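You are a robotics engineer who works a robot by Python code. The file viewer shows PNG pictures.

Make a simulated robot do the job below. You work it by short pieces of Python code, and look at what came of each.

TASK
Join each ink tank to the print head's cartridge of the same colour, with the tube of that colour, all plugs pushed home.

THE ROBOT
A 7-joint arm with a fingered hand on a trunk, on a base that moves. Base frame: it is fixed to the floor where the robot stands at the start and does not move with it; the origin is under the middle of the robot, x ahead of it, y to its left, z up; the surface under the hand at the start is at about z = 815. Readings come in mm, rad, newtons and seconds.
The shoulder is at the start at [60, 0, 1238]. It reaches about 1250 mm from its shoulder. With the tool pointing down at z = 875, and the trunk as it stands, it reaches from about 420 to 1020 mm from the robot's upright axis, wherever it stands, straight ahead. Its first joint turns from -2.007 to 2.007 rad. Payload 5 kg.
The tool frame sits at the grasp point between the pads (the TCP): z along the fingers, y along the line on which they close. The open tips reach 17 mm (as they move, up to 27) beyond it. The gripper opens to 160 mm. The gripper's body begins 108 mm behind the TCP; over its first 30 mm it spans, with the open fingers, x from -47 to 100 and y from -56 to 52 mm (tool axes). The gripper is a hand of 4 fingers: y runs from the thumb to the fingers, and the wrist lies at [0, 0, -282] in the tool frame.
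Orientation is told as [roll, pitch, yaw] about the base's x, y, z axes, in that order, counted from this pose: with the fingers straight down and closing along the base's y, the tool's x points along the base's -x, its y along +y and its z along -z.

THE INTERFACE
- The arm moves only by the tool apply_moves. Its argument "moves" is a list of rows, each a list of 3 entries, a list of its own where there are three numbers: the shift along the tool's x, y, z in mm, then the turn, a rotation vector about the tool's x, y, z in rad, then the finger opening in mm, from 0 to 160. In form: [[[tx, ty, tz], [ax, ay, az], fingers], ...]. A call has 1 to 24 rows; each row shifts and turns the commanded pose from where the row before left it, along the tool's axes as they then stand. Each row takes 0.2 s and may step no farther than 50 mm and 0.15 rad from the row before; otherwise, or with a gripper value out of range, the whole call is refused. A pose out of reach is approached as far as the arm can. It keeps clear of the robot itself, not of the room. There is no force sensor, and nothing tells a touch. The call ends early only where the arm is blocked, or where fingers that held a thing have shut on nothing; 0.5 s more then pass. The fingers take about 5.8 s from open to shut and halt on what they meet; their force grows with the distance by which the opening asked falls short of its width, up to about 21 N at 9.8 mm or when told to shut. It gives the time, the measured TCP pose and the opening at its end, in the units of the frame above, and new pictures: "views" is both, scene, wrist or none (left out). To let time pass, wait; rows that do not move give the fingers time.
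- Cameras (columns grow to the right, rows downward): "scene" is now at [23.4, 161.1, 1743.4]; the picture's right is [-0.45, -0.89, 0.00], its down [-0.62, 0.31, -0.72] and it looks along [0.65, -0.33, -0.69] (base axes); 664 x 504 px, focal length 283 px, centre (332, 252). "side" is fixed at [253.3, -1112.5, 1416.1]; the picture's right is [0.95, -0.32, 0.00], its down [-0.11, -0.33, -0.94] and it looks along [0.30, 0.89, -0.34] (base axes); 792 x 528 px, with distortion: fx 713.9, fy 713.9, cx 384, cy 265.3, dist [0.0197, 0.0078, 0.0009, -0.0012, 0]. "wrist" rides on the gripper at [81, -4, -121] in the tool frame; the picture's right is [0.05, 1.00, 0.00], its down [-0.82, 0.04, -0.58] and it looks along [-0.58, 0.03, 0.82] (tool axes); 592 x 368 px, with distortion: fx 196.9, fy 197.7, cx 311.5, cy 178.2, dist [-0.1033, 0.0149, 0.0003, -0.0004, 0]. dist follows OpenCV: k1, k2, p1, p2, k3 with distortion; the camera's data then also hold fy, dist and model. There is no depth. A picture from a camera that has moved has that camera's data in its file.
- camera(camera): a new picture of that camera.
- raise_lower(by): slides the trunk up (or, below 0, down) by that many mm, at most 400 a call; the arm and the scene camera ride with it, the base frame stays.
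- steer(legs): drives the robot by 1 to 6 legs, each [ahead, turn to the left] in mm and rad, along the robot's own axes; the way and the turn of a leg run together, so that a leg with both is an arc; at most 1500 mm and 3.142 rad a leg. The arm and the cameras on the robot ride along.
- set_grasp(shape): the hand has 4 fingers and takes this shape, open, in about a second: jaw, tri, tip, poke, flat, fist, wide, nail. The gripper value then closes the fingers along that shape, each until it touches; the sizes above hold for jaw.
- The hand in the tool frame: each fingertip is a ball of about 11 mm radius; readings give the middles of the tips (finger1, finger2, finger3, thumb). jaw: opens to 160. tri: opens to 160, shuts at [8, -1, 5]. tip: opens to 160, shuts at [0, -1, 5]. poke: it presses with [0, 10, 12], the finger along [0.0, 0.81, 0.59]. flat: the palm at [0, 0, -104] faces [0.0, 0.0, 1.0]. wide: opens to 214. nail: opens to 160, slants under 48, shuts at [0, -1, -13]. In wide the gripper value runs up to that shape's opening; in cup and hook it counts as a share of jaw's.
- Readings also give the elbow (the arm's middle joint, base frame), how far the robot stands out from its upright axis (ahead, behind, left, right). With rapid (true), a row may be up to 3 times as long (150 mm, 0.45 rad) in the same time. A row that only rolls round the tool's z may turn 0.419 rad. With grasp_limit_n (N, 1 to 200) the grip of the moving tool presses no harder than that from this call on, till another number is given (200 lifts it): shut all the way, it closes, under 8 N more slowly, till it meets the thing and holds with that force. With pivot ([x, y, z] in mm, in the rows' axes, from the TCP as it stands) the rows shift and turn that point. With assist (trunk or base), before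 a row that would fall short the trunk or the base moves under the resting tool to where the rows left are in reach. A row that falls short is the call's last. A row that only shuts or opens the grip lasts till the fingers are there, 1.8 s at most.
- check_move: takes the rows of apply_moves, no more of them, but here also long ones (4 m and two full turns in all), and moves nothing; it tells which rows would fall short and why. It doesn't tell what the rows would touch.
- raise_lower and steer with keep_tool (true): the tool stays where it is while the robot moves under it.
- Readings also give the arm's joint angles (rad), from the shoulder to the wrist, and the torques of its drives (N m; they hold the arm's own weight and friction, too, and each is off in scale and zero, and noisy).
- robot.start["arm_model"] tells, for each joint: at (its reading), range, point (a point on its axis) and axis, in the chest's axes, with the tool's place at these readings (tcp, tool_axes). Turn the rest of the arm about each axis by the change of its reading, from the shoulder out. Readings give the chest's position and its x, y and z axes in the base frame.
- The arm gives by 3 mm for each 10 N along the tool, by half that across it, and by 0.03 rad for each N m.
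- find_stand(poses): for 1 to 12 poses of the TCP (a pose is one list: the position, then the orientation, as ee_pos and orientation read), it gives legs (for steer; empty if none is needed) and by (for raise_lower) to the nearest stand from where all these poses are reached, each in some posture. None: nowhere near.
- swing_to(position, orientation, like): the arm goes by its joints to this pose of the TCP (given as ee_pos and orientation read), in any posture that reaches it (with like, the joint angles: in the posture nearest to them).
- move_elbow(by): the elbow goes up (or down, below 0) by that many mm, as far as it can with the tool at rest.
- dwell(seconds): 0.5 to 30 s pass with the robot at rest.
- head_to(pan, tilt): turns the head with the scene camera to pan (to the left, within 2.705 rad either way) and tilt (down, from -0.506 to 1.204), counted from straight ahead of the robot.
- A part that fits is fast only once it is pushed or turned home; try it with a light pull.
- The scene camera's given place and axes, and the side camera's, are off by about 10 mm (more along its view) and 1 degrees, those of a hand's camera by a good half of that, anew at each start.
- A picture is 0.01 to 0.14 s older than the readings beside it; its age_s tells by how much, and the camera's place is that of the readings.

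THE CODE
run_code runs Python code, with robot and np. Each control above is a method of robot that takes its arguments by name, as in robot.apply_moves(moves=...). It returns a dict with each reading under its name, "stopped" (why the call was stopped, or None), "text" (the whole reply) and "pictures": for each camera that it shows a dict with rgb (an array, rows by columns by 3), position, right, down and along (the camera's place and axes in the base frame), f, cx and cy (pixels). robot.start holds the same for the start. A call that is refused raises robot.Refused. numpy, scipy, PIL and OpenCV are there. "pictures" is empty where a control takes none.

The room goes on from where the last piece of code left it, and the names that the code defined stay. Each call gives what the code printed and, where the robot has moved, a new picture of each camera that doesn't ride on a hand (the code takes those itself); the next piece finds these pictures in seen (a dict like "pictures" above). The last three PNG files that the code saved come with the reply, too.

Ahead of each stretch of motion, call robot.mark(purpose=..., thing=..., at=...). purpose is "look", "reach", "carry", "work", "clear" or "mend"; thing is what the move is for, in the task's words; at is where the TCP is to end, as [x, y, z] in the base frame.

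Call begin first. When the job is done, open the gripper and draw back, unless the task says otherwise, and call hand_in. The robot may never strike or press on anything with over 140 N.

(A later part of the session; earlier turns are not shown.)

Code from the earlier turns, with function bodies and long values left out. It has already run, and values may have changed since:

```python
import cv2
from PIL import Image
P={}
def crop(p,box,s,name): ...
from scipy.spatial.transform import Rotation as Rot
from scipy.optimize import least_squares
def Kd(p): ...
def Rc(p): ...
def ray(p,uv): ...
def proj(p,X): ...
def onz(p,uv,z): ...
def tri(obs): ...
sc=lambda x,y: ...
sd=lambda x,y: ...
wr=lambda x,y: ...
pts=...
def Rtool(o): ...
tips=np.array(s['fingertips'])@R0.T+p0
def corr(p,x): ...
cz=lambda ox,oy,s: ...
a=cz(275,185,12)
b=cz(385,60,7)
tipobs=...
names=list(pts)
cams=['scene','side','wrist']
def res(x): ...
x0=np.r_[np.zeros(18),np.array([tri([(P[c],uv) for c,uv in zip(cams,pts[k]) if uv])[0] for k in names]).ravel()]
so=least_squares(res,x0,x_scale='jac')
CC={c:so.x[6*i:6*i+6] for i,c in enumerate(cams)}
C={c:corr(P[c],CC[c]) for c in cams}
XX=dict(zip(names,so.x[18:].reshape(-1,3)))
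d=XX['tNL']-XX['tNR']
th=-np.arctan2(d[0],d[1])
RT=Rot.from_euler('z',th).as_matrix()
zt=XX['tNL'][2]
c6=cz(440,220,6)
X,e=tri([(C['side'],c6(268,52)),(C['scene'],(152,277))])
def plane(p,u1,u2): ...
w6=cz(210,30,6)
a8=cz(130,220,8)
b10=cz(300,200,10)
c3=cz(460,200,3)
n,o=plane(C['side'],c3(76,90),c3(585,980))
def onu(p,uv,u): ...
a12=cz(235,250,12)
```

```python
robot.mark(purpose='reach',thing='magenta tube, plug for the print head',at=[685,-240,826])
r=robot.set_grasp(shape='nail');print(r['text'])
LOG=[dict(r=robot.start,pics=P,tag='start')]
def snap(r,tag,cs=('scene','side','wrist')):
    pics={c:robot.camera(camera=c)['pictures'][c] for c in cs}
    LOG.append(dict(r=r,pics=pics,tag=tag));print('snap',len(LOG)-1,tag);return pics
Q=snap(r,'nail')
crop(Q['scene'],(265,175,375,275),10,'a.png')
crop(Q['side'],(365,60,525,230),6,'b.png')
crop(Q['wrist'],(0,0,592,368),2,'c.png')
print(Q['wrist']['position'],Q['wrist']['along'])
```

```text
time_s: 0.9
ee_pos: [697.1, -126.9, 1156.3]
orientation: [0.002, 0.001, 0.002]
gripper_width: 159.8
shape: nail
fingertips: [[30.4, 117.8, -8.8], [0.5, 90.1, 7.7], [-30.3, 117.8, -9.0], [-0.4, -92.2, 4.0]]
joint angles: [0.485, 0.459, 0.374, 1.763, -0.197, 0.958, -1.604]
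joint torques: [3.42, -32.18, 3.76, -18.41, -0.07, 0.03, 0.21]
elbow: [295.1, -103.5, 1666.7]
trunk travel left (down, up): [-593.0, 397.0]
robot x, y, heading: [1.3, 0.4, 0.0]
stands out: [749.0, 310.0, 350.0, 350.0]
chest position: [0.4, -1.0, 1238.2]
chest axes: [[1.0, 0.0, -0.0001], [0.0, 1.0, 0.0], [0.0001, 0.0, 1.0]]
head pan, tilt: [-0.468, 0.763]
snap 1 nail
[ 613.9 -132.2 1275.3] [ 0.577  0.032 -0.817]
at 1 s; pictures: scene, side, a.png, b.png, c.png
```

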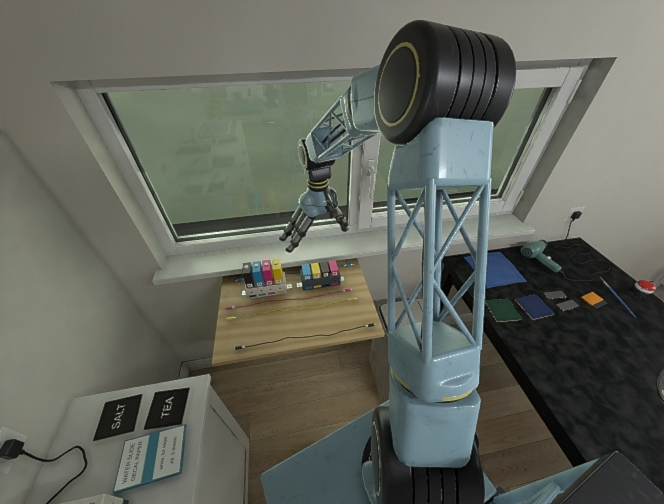

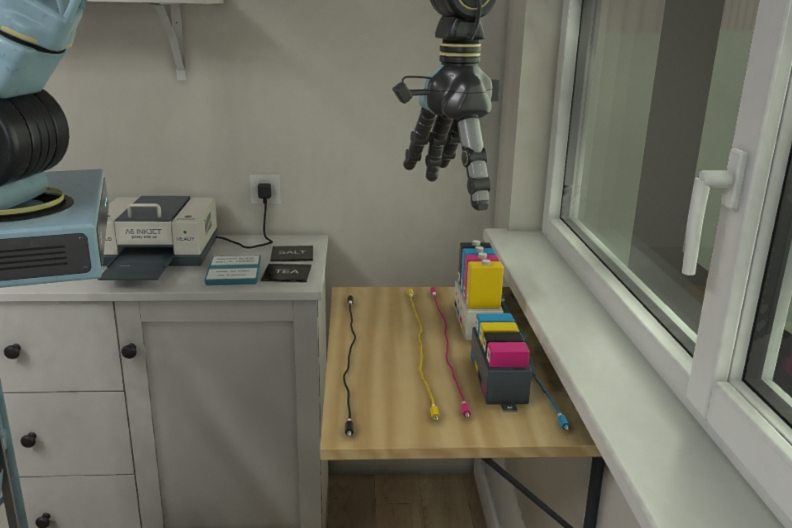

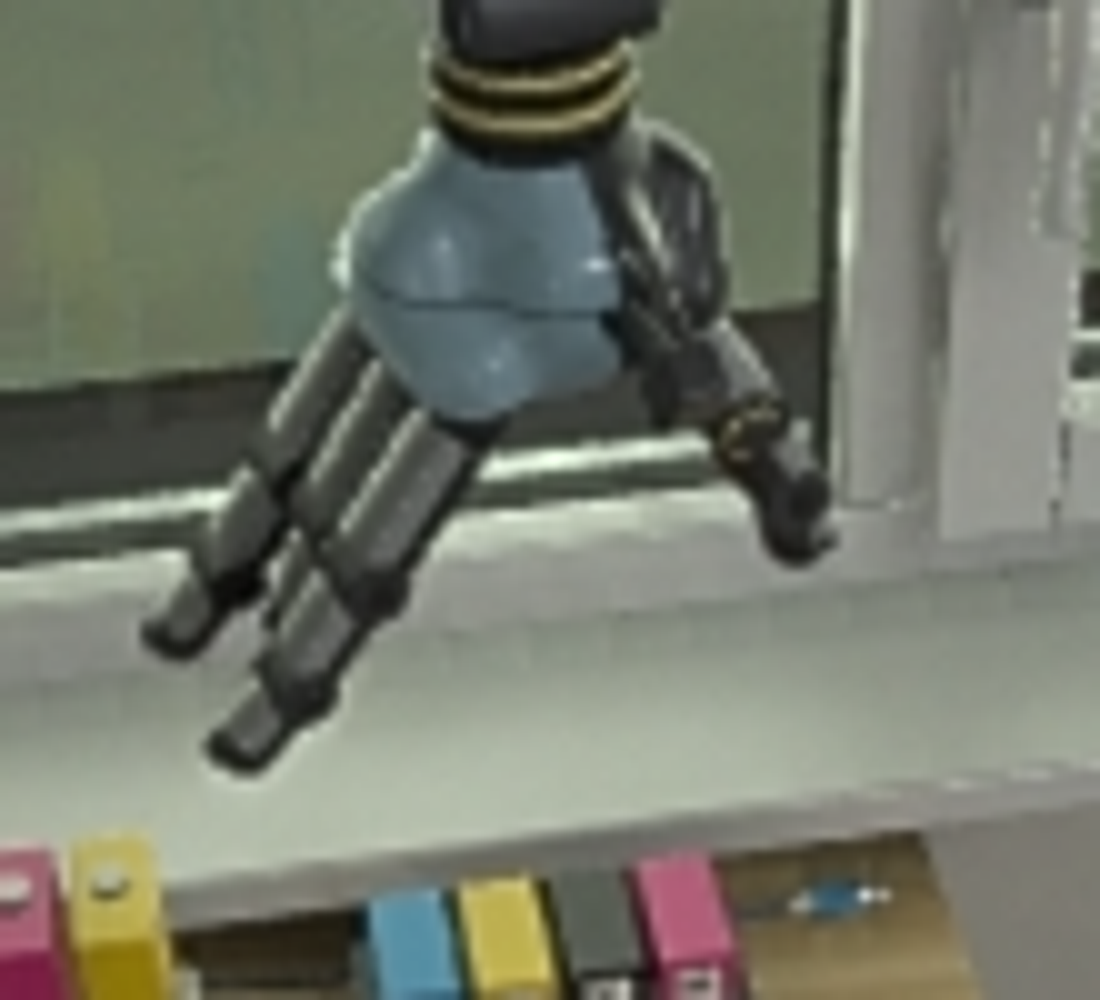

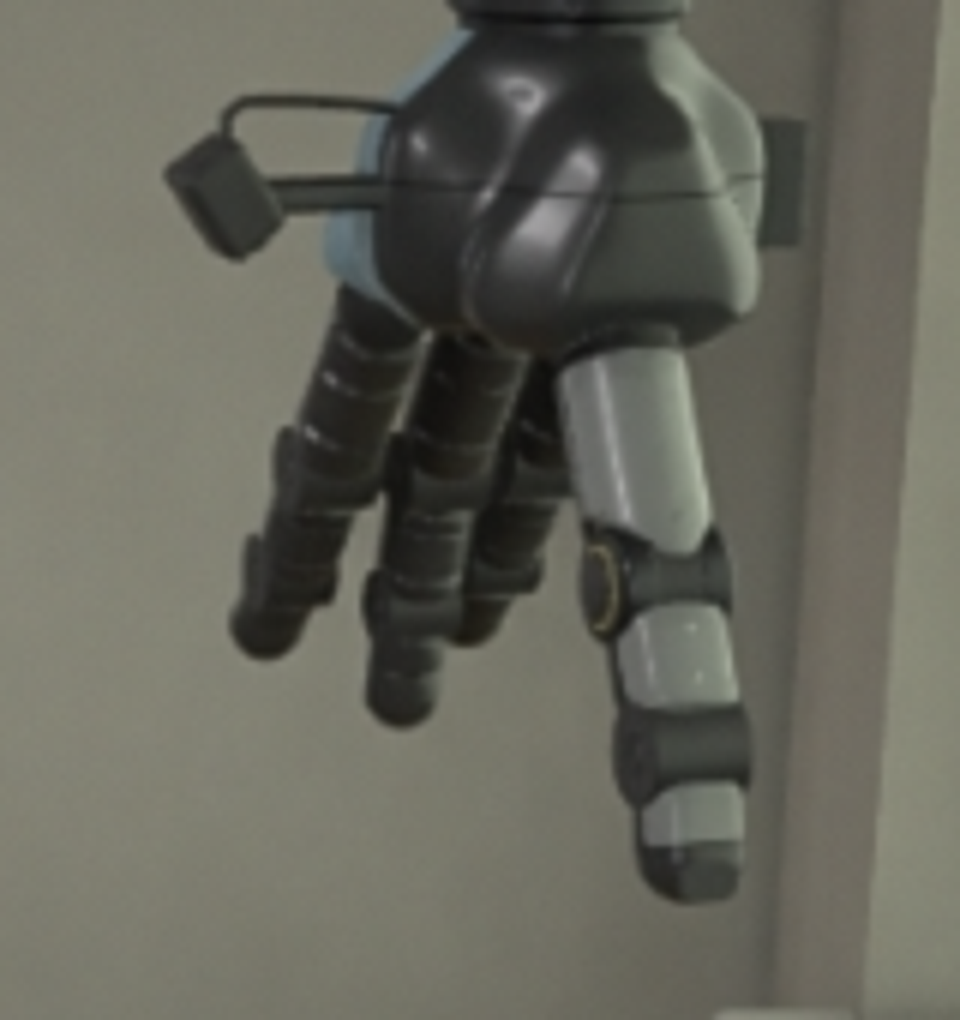

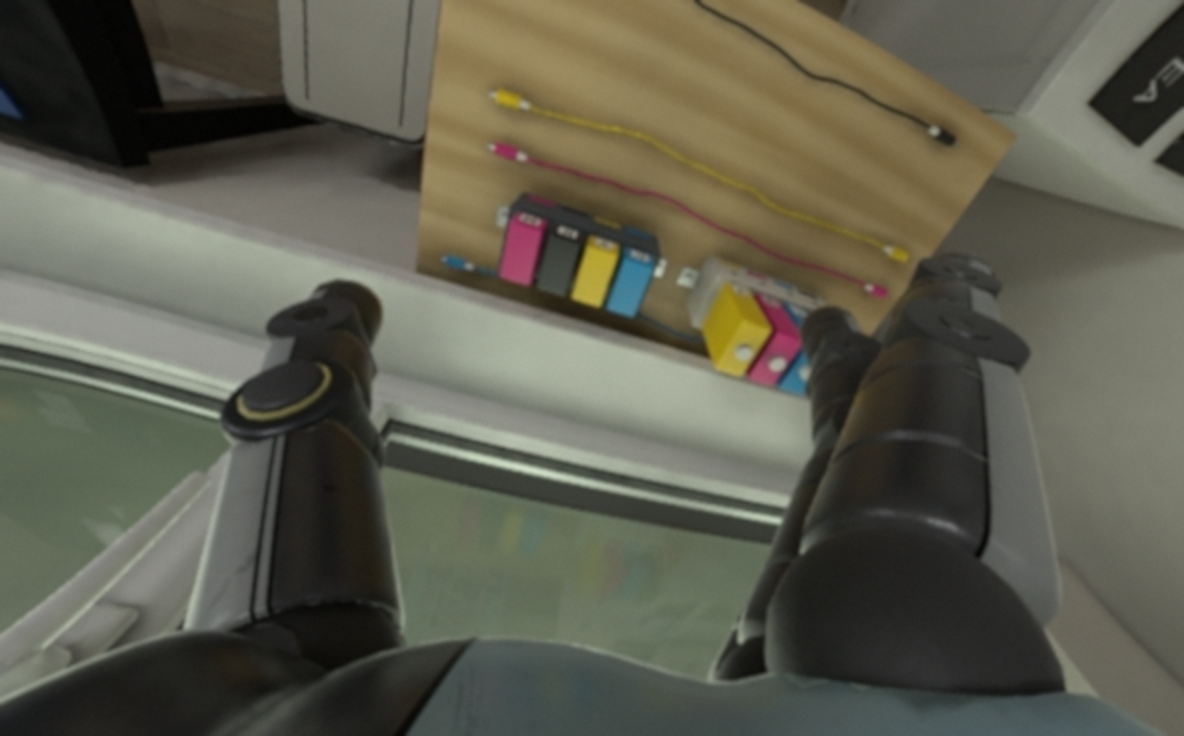

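```python
from scipy.spatial.transform import Slerp
D0=np.diag([-1.,1,-1])
def ori(psi,t=0,rho=0):
    return Rot.from_euler('z',th+np.radians(psi)).as_matrix()@Rot.from_euler('x',np.radians(rho)).as_matrix()@Rot.from_euler('y',-np.radians(t)).as_matrix()@D0
W=lambda *a: RT@np.array(a[0] if len(a)==1 else a,float)
T=lambda X: np.array(X,float)@RT
S=dict(p=np.array([695.8,-127.8,1155.5]),R=Rtool([0.001,0,0.0]),g=160.,r=r)
def rows_to(wps,step=35,astep=.11,p=None,R=None,g=None):
    p=S['p'].copy() if p is None else p;R=S['R'].copy() if R is None else R;g=S['g'] if g is None else g;rows=[]
    for wp in wps:
        p1,R1,g1=wp[:3]
        R1=R if R1 is None else R1; g=g if g1 is None else g1
        rv=Rot.from_matrix(R.T@R1).as_rotvec()
        st=wp[3] if len(wp)>3 else step
        n=max(1,int(np.ceil(max(np.linalg.norm(p1-p)/st,np.linalg.norm(rv)/astep)-1e-6)))
        dp=(p1-p)/n
        for i in range(n):
            rows.append([[float(x) for x in R.T@dp],[float(x) for x in rv/n],float(g)])
            p=p+dp;R=R@Rot.from_rotvec(rv/n).as_matrix()
    return rows,p,R,g
def rep(r):
    Rm=Rtool(r['orientation'])
    print('stop',r['stopped'],'t',r['time_s'],'cmdT',T(S['p']),'meas-cmd',T(np.array(r['ee_pos'])-S['p']),'rot',Rot.from_matrix(Rm@S['R'].T).as_rotvec()@RT,'g',r['gripper_width'])
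    print(' tips',r['fingertips'],'q',r['joint angles'],'chest',r['chest position'],'tau',r['joint torques'])
def go(wps,step=35,astep=.11,**kw):
    rows,p,R,g=rows_to(wps,step,astep)
    for i in range(0,len(rows),24):
        r=robot.apply_moves(moves=rows[i:i+24],**kw)
        if r['stopped']: print('STOPPED',r['text']);break
    S.update(p=p,R=R,g=g,r=r);rep(r);return r
def chk(wps,**kw):
    rows,_,_,_=rows_to(wps,step=150,astep=.5,**kw);print(robot.check_move(moves=rows)['text'])
def snap(tag,cs=('scene','side','wrist')):
    pics={c:robot.camera(camera=c)['pictures'][c] for c in cs}
    LOG.append(dict(r=S['r'],pics=pics,tag=tag,p=S['p'].copy(),R=S['R'].copy()))
    w=pics['wrist']
    print('snap',len(LOG)-1,tag,'cam in cmd',S['R'].T@(w['position']-S['p']),Rot.from_matrix(S['R'].T@Rc(w)).as_rotvec());return pics
for l in LOG: l['p']=S['p'].copy();l['R']=S['R'].copy()
goal=W(543,385,930)
chk([(goal,ori(90,15),26),(W(543,396,826),ori(90,30),26)])
robot.mark(purpose='reach',thing='black tube, plug for the tank',at=list(W(543,396,826)))
r=go([(W(640,215,1060),ori(45,7),26)],step=14,astep=.05)
Q=snap('way1')
crop(Q['wrist'],(0,0,592,368),2,'c.png')
```

```text
every row is in reach
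fingertips at the last pose, as now bent (base frame): [[510.0, 234.0, 819.0], [546.0, 259.0, 820.0], [524.0, 284.0, 849.0], [721.0, 206.0, 823.0]]
stop None t 4.2 cmdT [ 640.  215. 1060.] meas-cmd [ 0.617 -0.073  0.5  ] rot [-0.002 -0.001 -0.004] g 25.7
 tips [[30.2, 124.4, -14.4], [0.2, 23.2, -11.6], [-30.5, 123.5, -14.9], [0.3, -26.1, -13.6]] q [0.375, 0.499, 0.492, 2.0, -0.318, 0.602, -1.766] chest [0.3, -0.9, 1238.2] tau [2.73, -31.14, 5.47, -15.75, 0.12, -0.28, 0.29]
snap 2 way1 cam in cmd [  81.166   -3.768 -120.994] [-0.488 -0.47   1.47 ]
at 4 s; pictures: scene, side, c.png
```

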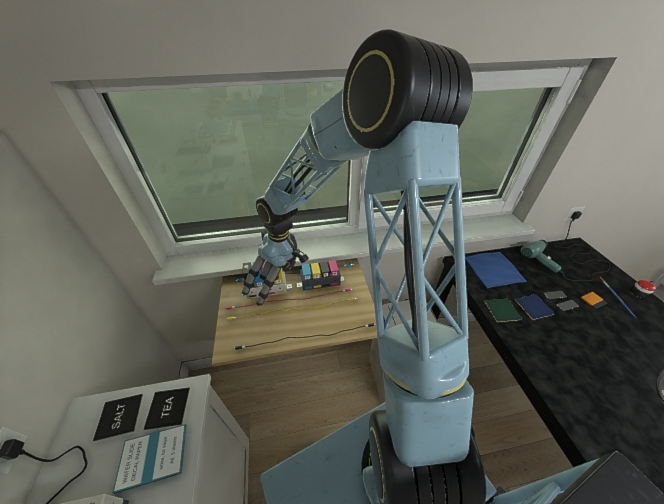

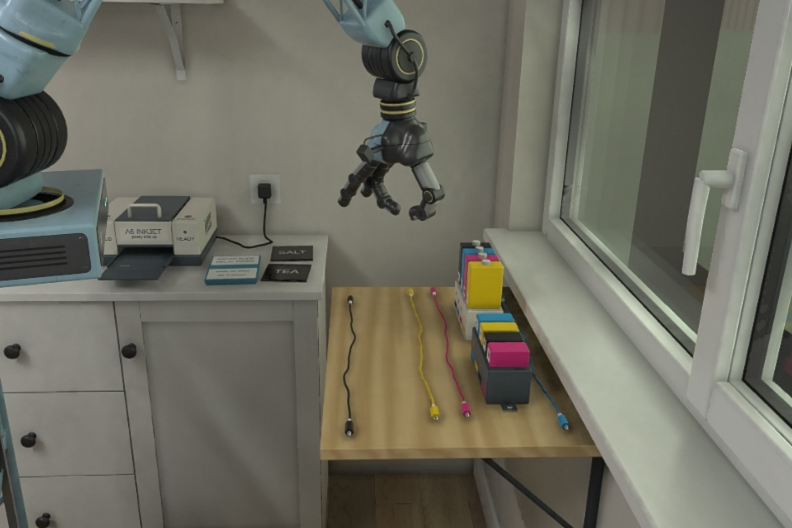

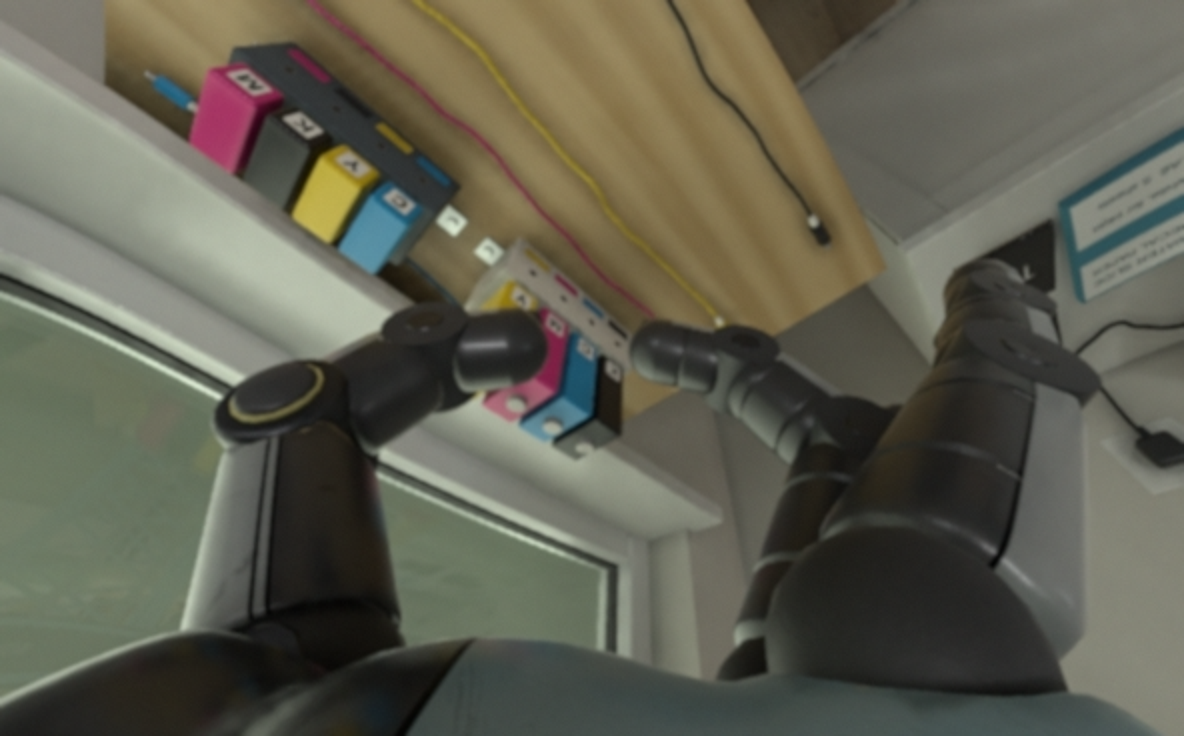

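```python
crop(Q['side'],(330,120,460,235),9,'a.png')
crop(Q['wrist'],(170,110,420,250),5,'b.png')
crop(Q['wrist'],(60,10,330,240),4,'c.png')
```

```text
at 4 s; pictures: a.png, b.png, c.png
```

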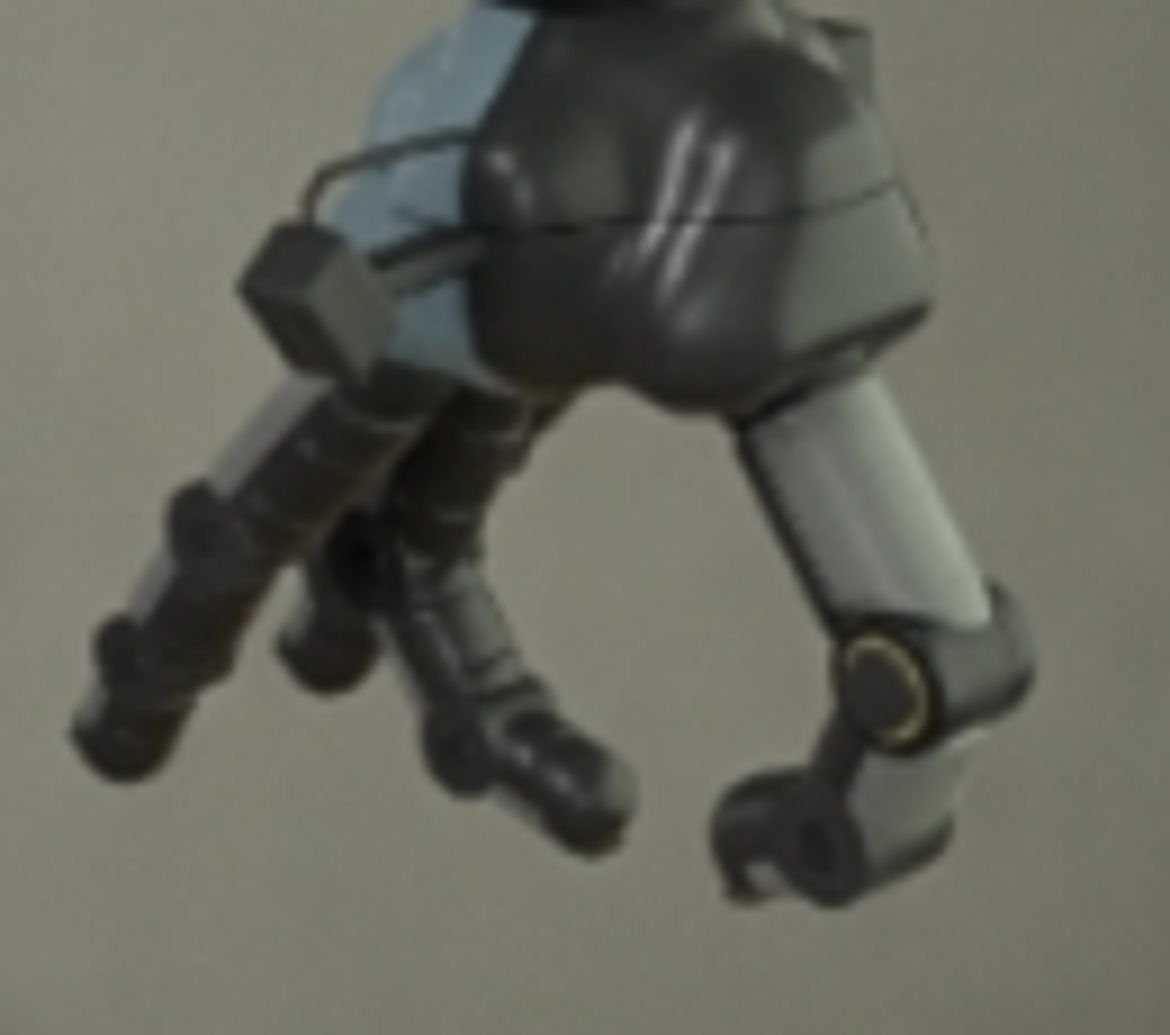

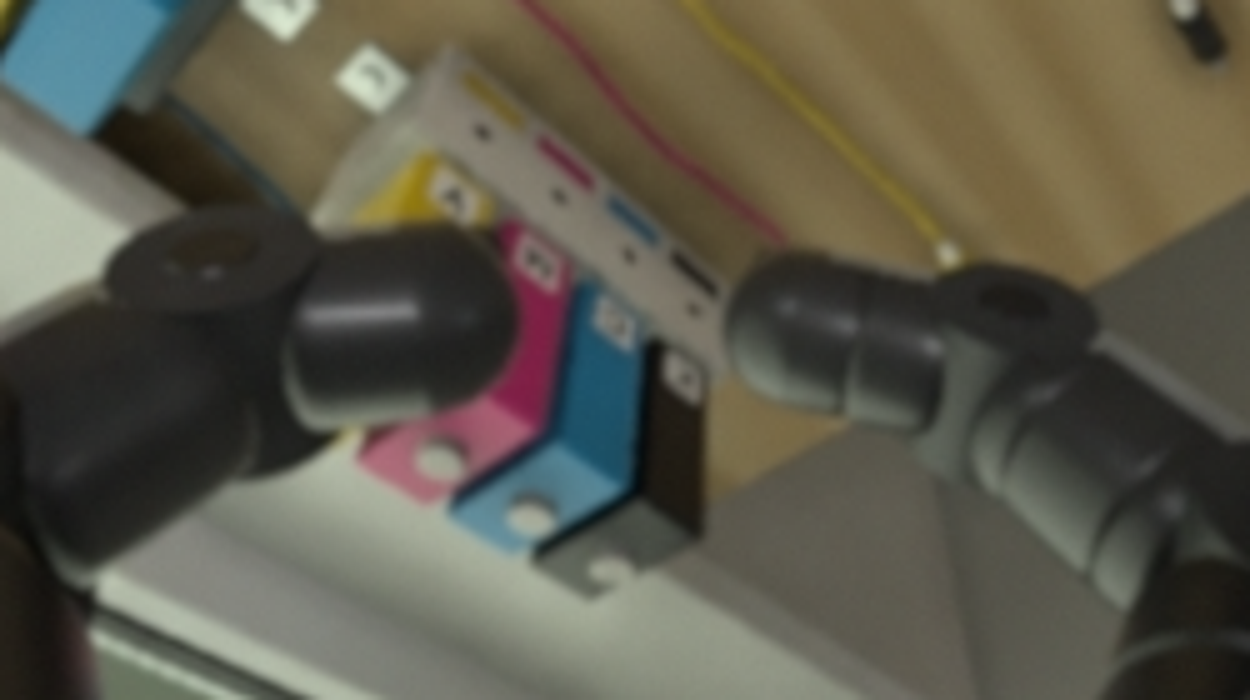

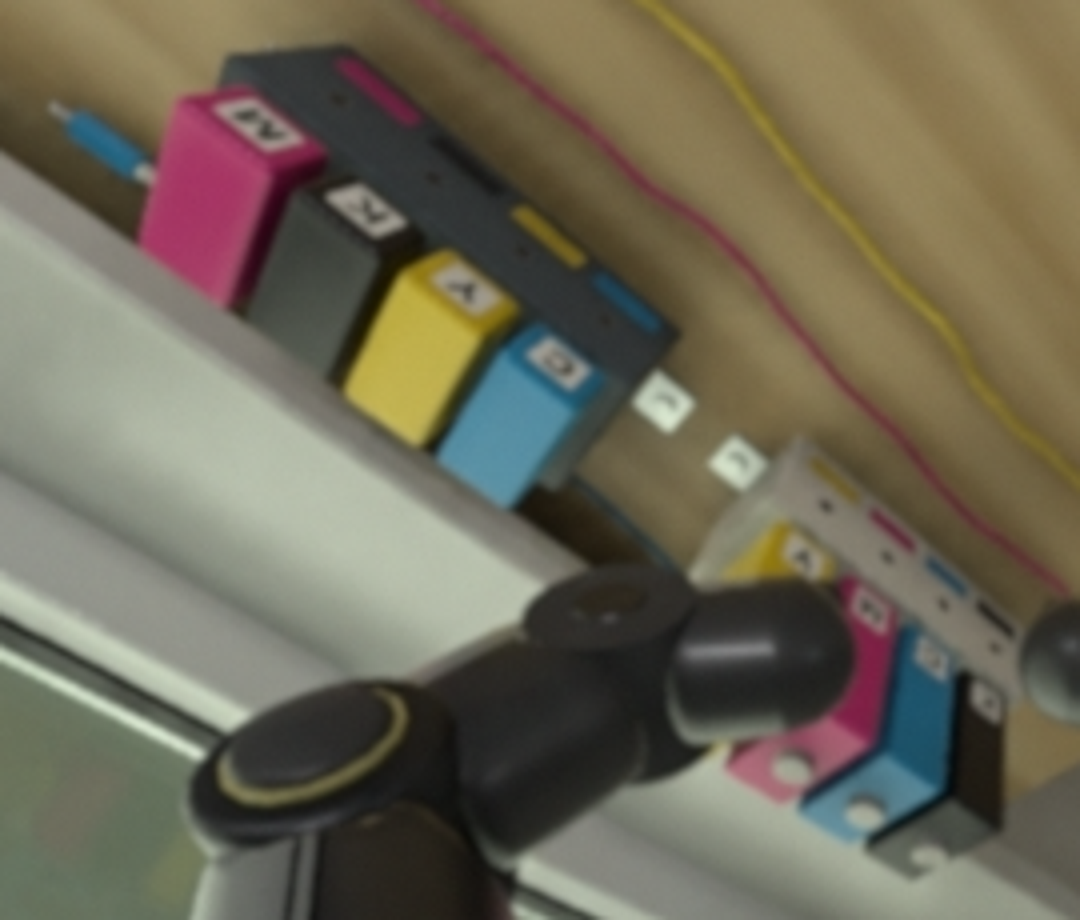

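```python
X,e=tri([(C['side'],(322,293)),(C['scene'],(210,374))]);print(T(X),e)
print(T(onz(C['scene'],(207,420),X[2])),T(onz(C['side'],(100,293),X[2])))
Cw=corr(Q['wrist'],CC['wrist'])
c4=cz(60,10,4)
for uv in [(340,98),(433,177),(523,251),(606,320),(826,505),(888,556),(943,604),(995,647)]: print(onu(Cw,c4(*uv),762),onu(Q['wrist'],c4(*uv),762))
print(T(onz(Cw,wr(820,234),824)),T(onz(Q['wrist'],wr(820,234),824)))
```

```text
[478.632 490.96  798.013] [array([-0.738,  0.512]), array([-0.185, -0.584])]
[333.268 481.283 798.013] [-10.735 497.946 798.013]
[762.      7.574 853.929] [762.     -8.141 853.423]
[762.     45.713 854.812] [762.     29.975 854.427]
[762.     84.173 854.259] [762.     68.358 853.997]
[762.    122.131 854.098] [762.    106.195 853.956]
[762.    238.422 854.7  ] [762.    221.824 854.923]
[762.    276.922 853.997] [762.    260.006 854.344]
[762.    314.476 855.363] [762.    297.207 855.822]
[762.    353.016 854.87 ] [762.    335.335 855.453]
[543.273 399.662 824.   ] [545.055 382.98  824.   ]
at 4 s; pictures: none, as the robot has not moved
```

```python
robot.mark(purpose='reach',thing='black tube, plug for the tank',at=list(W(543,394,828)))
r=robot.set_grasp(shape='tip');S['g']=160.
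r=go([(W(565,335,940),ori(80,33,1),24),(W(543,378,875),ori(90,40,2),24)],step=13,astep=.05)
Q=snap('aboveKL')
crop(Q['side'],(270,160,430,330),6,'a.png')
crop(Q['scene'],(190,270,330,400),8,'b.png')
crop(Q['wrist'],(0,0,592,368),2,'c.png')
```

```text
stop None t 10.1 cmdT [543. 378. 875.] meas-cmd [0.464 1.011 0.8  ] rot [-0.001  0.001 -0.001] g 23.9
 tips [[30.5, 125.2, -15.1], [0.4, 22.0, 6.7], [-30.1, 125.1, -15.0], [0.0, -25.7, 3.5]] q [0.634, 1.115, 0.836, 2.122, -0.67, 0.051, -2.372] chest [0.8, -1.3, 1238.2] tau [4.15, -33.23, 13.72, -5.73, -0.07, -0.65, 0.34]
snap 3 aboveKL cam in cmd [  81.771   -4.604 -121.464] [-0.488 -0.467  1.47 ]
at 10 s; pictures: scene, side, a.png, b.png, c.png
```

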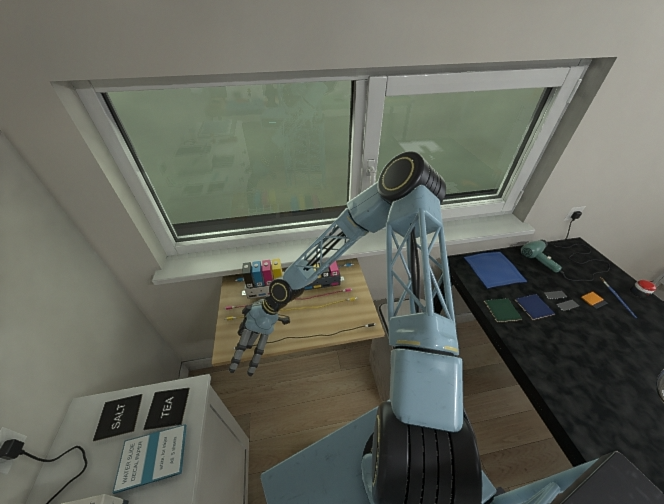

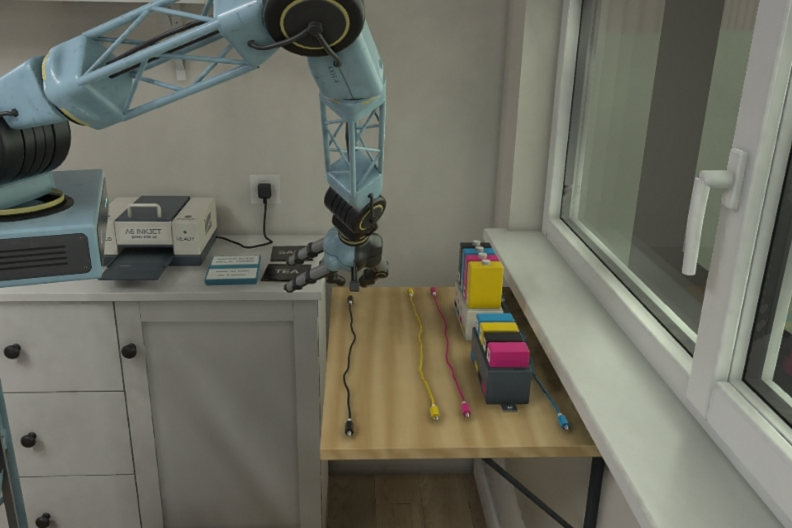

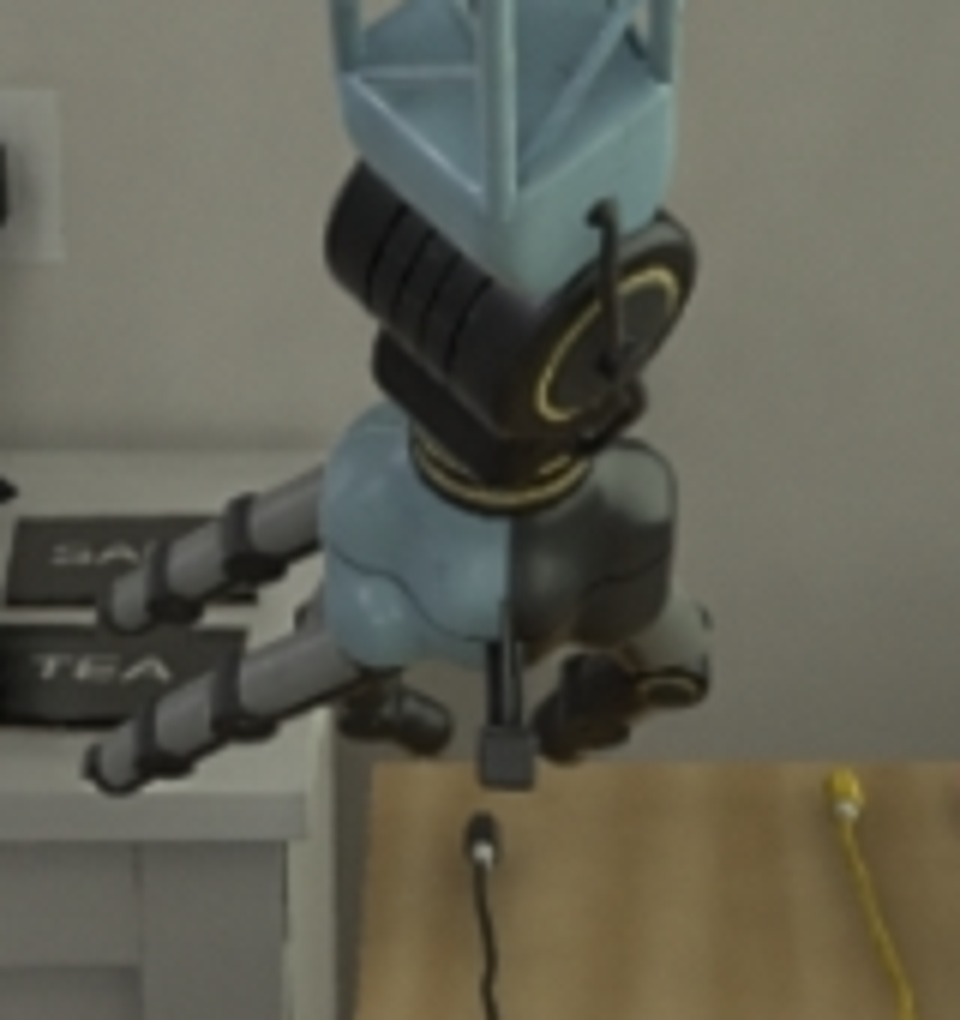

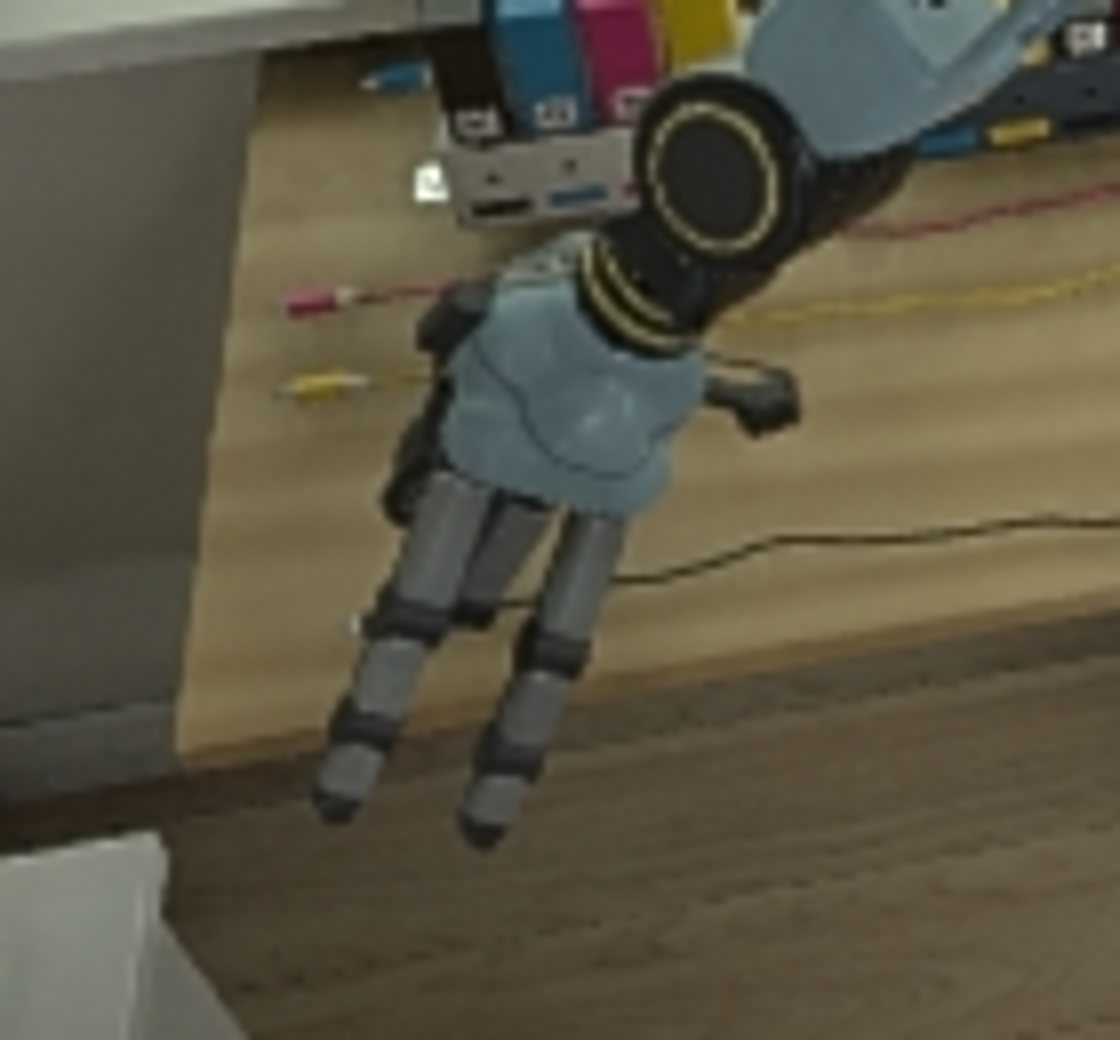

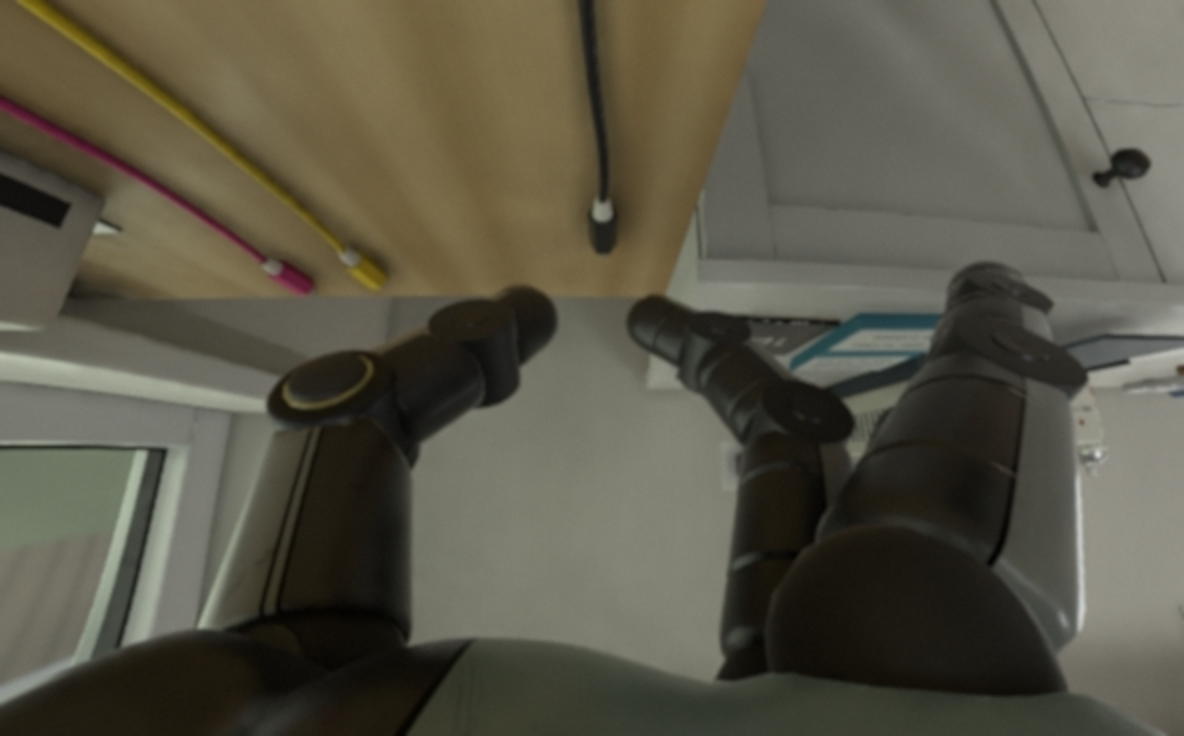

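```python
def zoom(p,box,s,name,gam=1.0,marks=None,lines=None,gain=1.0):
    a=p['rgb'][box[1]:box[3],box[0]:box[2]].astype(np.float32)/255
    a=np.clip((a*gain),0,1)**gam
    a=cv2.resize(a,None,fx=s,fy=s,interpolation=cv2.INTER_CUBIC)
    a=np.ascontiguousarray(np.clip(a*255,0,255).astype(np.uint8))
    f=lambda uv:(np.atleast_2d(uv)+.5-np.array(box[:2]))*s-.5
    if marks is not None:
        for m in f(marks): cv2.drawMarker(a,tuple(int(round(x)) for x in m),(0,255,0),cv2.MARKER_CROSS,9,1)
    for l in lines or []:
        cv2.polylines(a,[np.round(f(l)*16).astype(np.int32)],False,(0,255,0),1,cv2.LINE_AA,4)
    if name: Image.fromarray(a).save(name)
    return a
def avg(c,n=6):
    ps=[robot.camera(camera=c)['pictures'][c] for _ in range(n)]
    q=dict(ps[0]);A=np.array([p['rgb'] for p in ps],float);q['rgb']=A.mean(0);q['sd']=A.std(0).mean();return q
w=avg('wrist',3);print(w['sd'])
zoom(w,(230,80,350,185),10,'a.png',.7)
zoom(w,(115,110,205,160),14,'b.png',.7)
zoom(Q['side'],(275,245,395,315),10,'c.png',.7);
```

```text
3.5580785393406478
at 10 s; pictures: a.png, b.png, c.png
```

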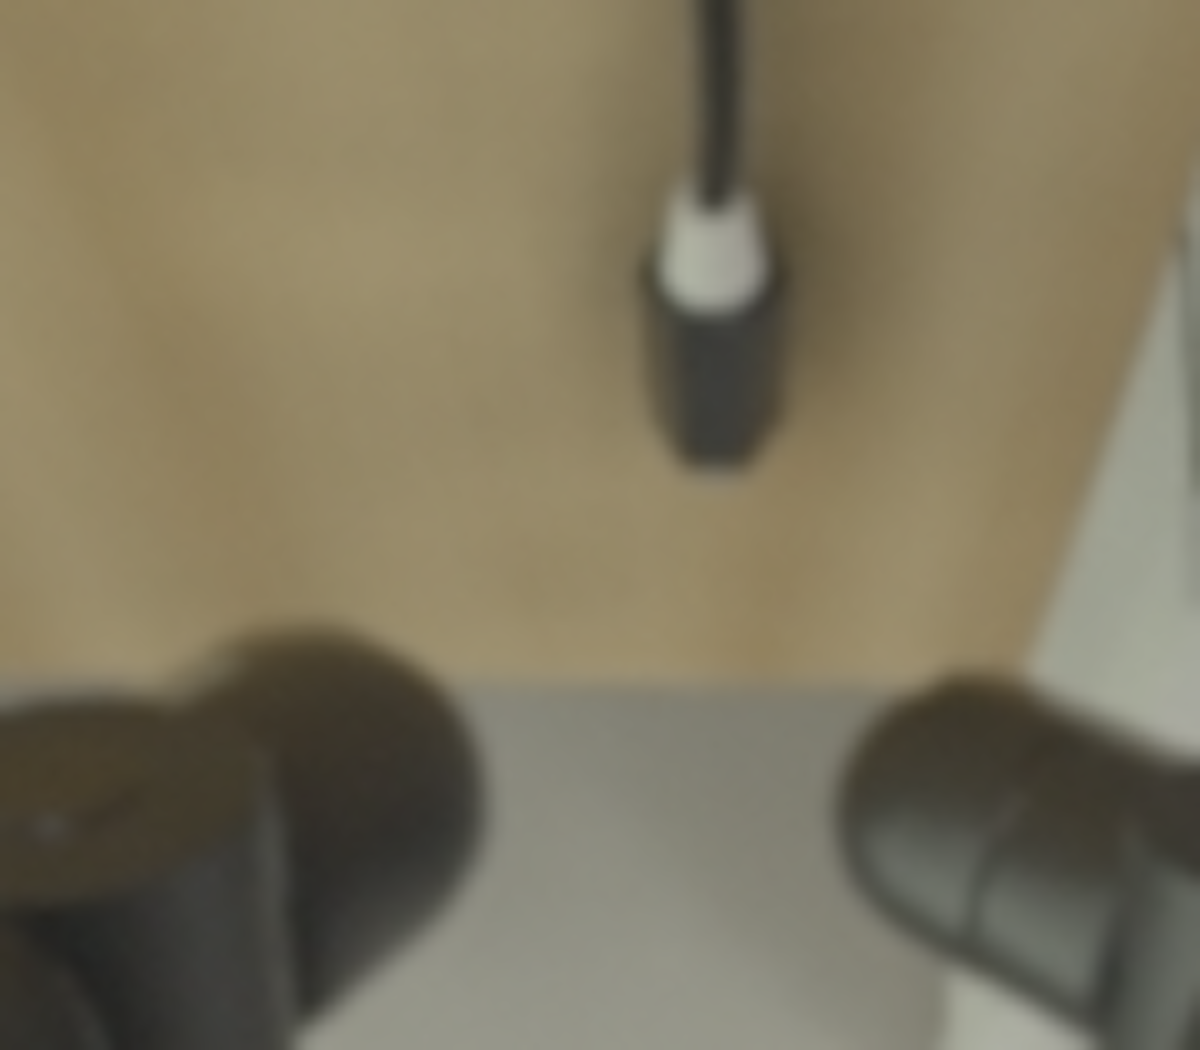

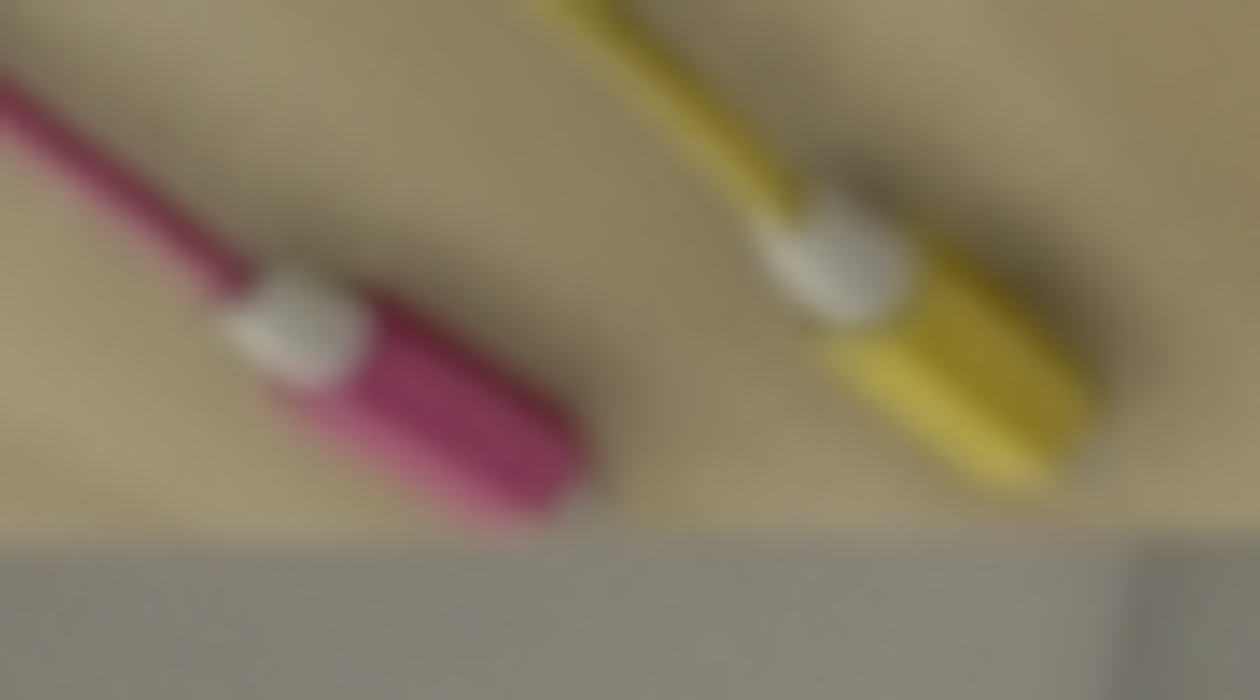

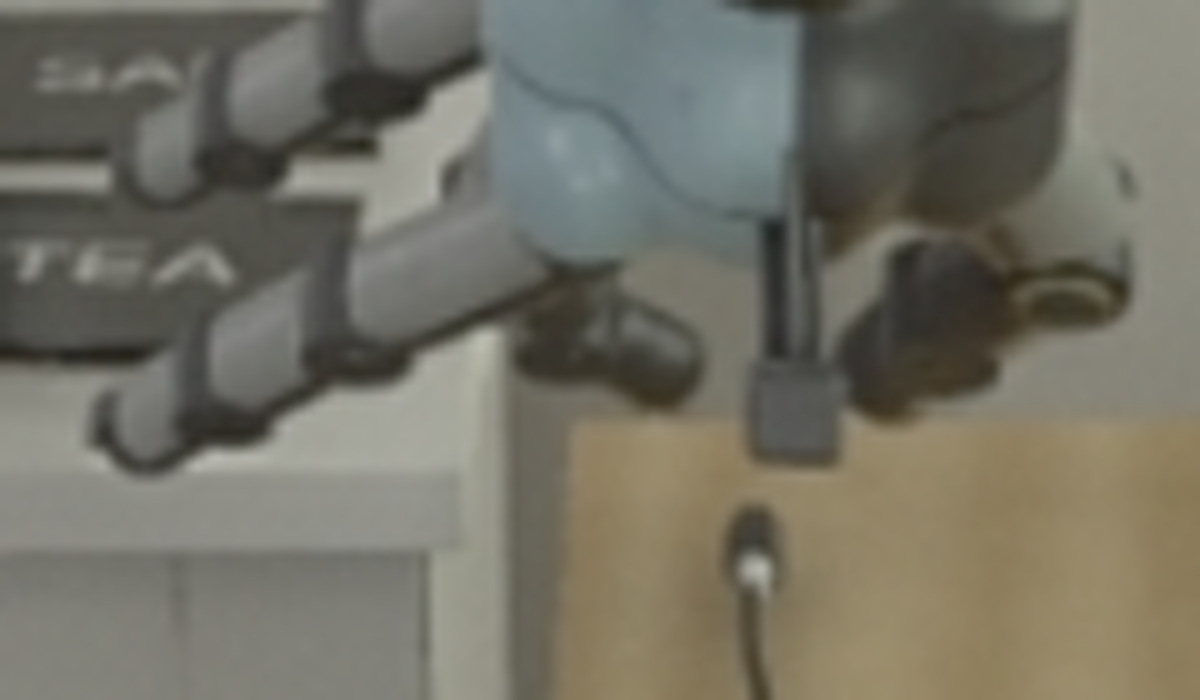

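```python
tn=np.array([81.1,-4.1,-121.]);Rn=Rc(dict(right=[0.05,0.9987,0],down=[-0.815,0.0408,-0.578],along=[-0.5773,0.0289,0.816]))
def toolpose(i):
    w=LOG[i]['pics']['wrist'];R=Rc(w)@Rn.T;return np.array(w['position'])-R@tn,R
def cam(i,c): return corr(LOG[i]['pics'][c],CC[c])
OBS=[]
def add(i,c,f,d,s=.4):
    for k,uv in d.items(): OBS.append((i,c,k,np.array(f(*uv)),s))
idf=lambda x,y:(x,y)
for k in pts:
    for c,uv in zip(cams,pts[k]):
        if uv: add(0,c,idf,{k:uv},.5)
for c in cams: add(0,c,idf,{('tip',j):tipobs[c][j] for j in range(4)},3 if c=='wrist' else .7)
add(1,'wrist',wr,dict(yL=(898,254),mL=(877,290)),.6)
HN=['hM','hK','hY','hC','tY','tM','tC','tK']
add(2,'wrist',c4,dict(zip(HN,[(340,98),(433,177),(523,251),(606,320),(826,505),(888,556),(943,604),(995,647)])),.35)
add(0,'scene',a12,dict(zip(HN[::-1],[(202,508),(319,489),(431,473),(540,458),(881,412),(989,389),(1096,376),(1200,364)])),.4)
add(0,'side',c6,dict(tK=(98,442),tC=(111,490),tM=(126,533)),.6)
b5=cz(170,110,5)
add(2,'wrist',b5,dict(capM=(440,460),capK=(611,573),kL=(1200,38)),.6)
add(2,'wrist',c4,dict(cR=(105,142)),.6);add(2,'wrist',wr,dict(tNL=(886,270)),.6)
add(2,'side',cz(330,120,9),{('tip',0):(125,733),('tip',1):(587,797),('tip',2):(326,647),('tip',3):(767,830)},.7)
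a10=cz(230,80,10);b14=cz(115,110,14)
add(3,'wrist',a10,{'kL':(715,348),'tNL':(1022,686),('tip',1):(977,822),('tip',3):(318,795)},.8)
add(3,'wrist',b14,dict(mL=(432,408),yL=(960,355)),.8)
add(2,'wrist',b5,{('tip',1):(804,330),('tip',3):(425,316)},1)
add(3,'side',cz(275,245,10),{('tip',0):(146,428),('tip',1):(655,360),('tip',2):(165,158),('tip',3):(892,362)},.7)
def BA(verbose=True):
    global CC,XX
    names=sorted({o[2] for o in OBS if isinstance(o[2],str)})
    grp={}
    for o in OBS: grp.setdefault((o[0],o[1]),[]).append(o)
    tp={i:toolpose(i) for i,_ in grp}
    X0=[XX[k] if k in XX else tri([(cam(o[0],o[1]),o[3]) for o in OBS if o[2]==k])[0] for k in names]
    def res(x,ret=False):
        X=dict(zip(names,x[18:].reshape(-1,3)));r=[];out={}
        for (i,c),os in grp.items():
            j=cams.index(c);p=corr(LOG[i]['pics'][c],x[6*j:6*j+6])
            Xs=[X[o[2]] if isinstance(o[2],str) else tp[i][0]+tp[i][1]@np.array(LOG[i]['r']['fingertips'][o[2][1]]) for o in os]
            e=np.atleast_2d(proj(p,np.array(Xs)))-np.array([o[3] for o in os]);out[i,c]=e
            r+=list((e/np.array([o[4] for o in os])[:,None]).ravel())
        if ret: return out
        for j,c in enumerate(cams):
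            k=.7 if c=='wrist' else 1
            r+=list(x[6*j:6*j+3]/(9*k))+list(x[6*j+3:6*j+6]/(.013*k))
        zs=np.array([X[k][2] for k in ['kR','kL','yR','yL','mR','mL','cR']]+[X[k][2]+6 for k in ['tNL','tNR']]);r+=list((zs-zs.mean())/.8)
        H=np.array([X[k] for k in HN]);r+=list((H[:,2]-H[:,2].mean())/.1)
        dd=np.r_[np.diff(H[:4],axis=0),np.diff(H[4:],axis=0)];r+=list(((dd-dd.mean(0))/.1).ravel())
        return np.array(r)
    so=least_squares(res,np.r_[np.concatenate([CC[c] for c in cams]),np.ravel(X0)],x_scale='jac',loss='soft_l1',f_scale=2)
    CC={c:so.x[6*j:6*j+6] for j,c in enumerate(cams)};XX=dict(zip(names,so.x[18:].reshape(-1,3)))
    print(so.cost,CC)
    if verbose:
        for k in names: print(k,T(XX[k]))
        for k,e in res(so.x,True).items(): print(k,'mean',e.mean(0),'rms',np.sqrt((e**2).mean()).round(2))
BA()
```

```text
34.54848308503003 {'scene': array([  3.555, -10.196,  -0.776,   0.01 ,  -0.007,   0.005]), 'side': array([-8.09 , -4.168, -8.221, -0.007,  0.001, -0.012]), 'wrist': array([9.894, 6.152, 7.618, 0.   , 0.006, 0.002])}
cR [865.757 -77.858 820.546]
capK [796.259 350.943 966.282]
capM [794.073 274.345 966.86 ]
capY [793.98  236.544 966.175]
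hC [759.725 121.616 852.086]
hK [759.568  45.745 852.09 ]
hM [759.479   7.818 852.085]
hY [759.648  83.683 852.088]
kL [541.099 400.342 820.33 ]
kR [539.618 -86.08  820.946]
mL [723.535 446.036 820.263]
mR [722.15  -40.363 820.526]
scrR [793.388 -30.999 817.786]
tC [760.104 313.325 852.088]
tK [760.19  351.266 852.091]
tM [760.013 275.389 852.087]
tNL [501.081 487.091 813.89 ]
tNR [ 498.191 -129.473  813.633]
tY [759.933 237.453 852.088]
yL [671.986 438.895 820.308]
yR [672.675 -47.028 820.502]
(0, 'scene') mean [ 0.047 -0.018] rms 0.27
(0, 'side') mean [-0.034  0.05 ] rms 0.32
(0, 'wrist') mean [ 0.329 -0.08 ] rms 0.84
(1, 'wrist') mean [0.069 0.434] rms 0.33
(2, 'wrist') mean [ 0.131 -0.191] rms 0.39
(2, 'side') mean [ 0.208 -0.526] rms 0.52
(3, 'wrist') mean [-0.172  0.255] rms 0.68
(3, 'side') mean [-0.033  0.15 ] rms 0.42
at 10 s; pictures: none, as the robot has not moved
```

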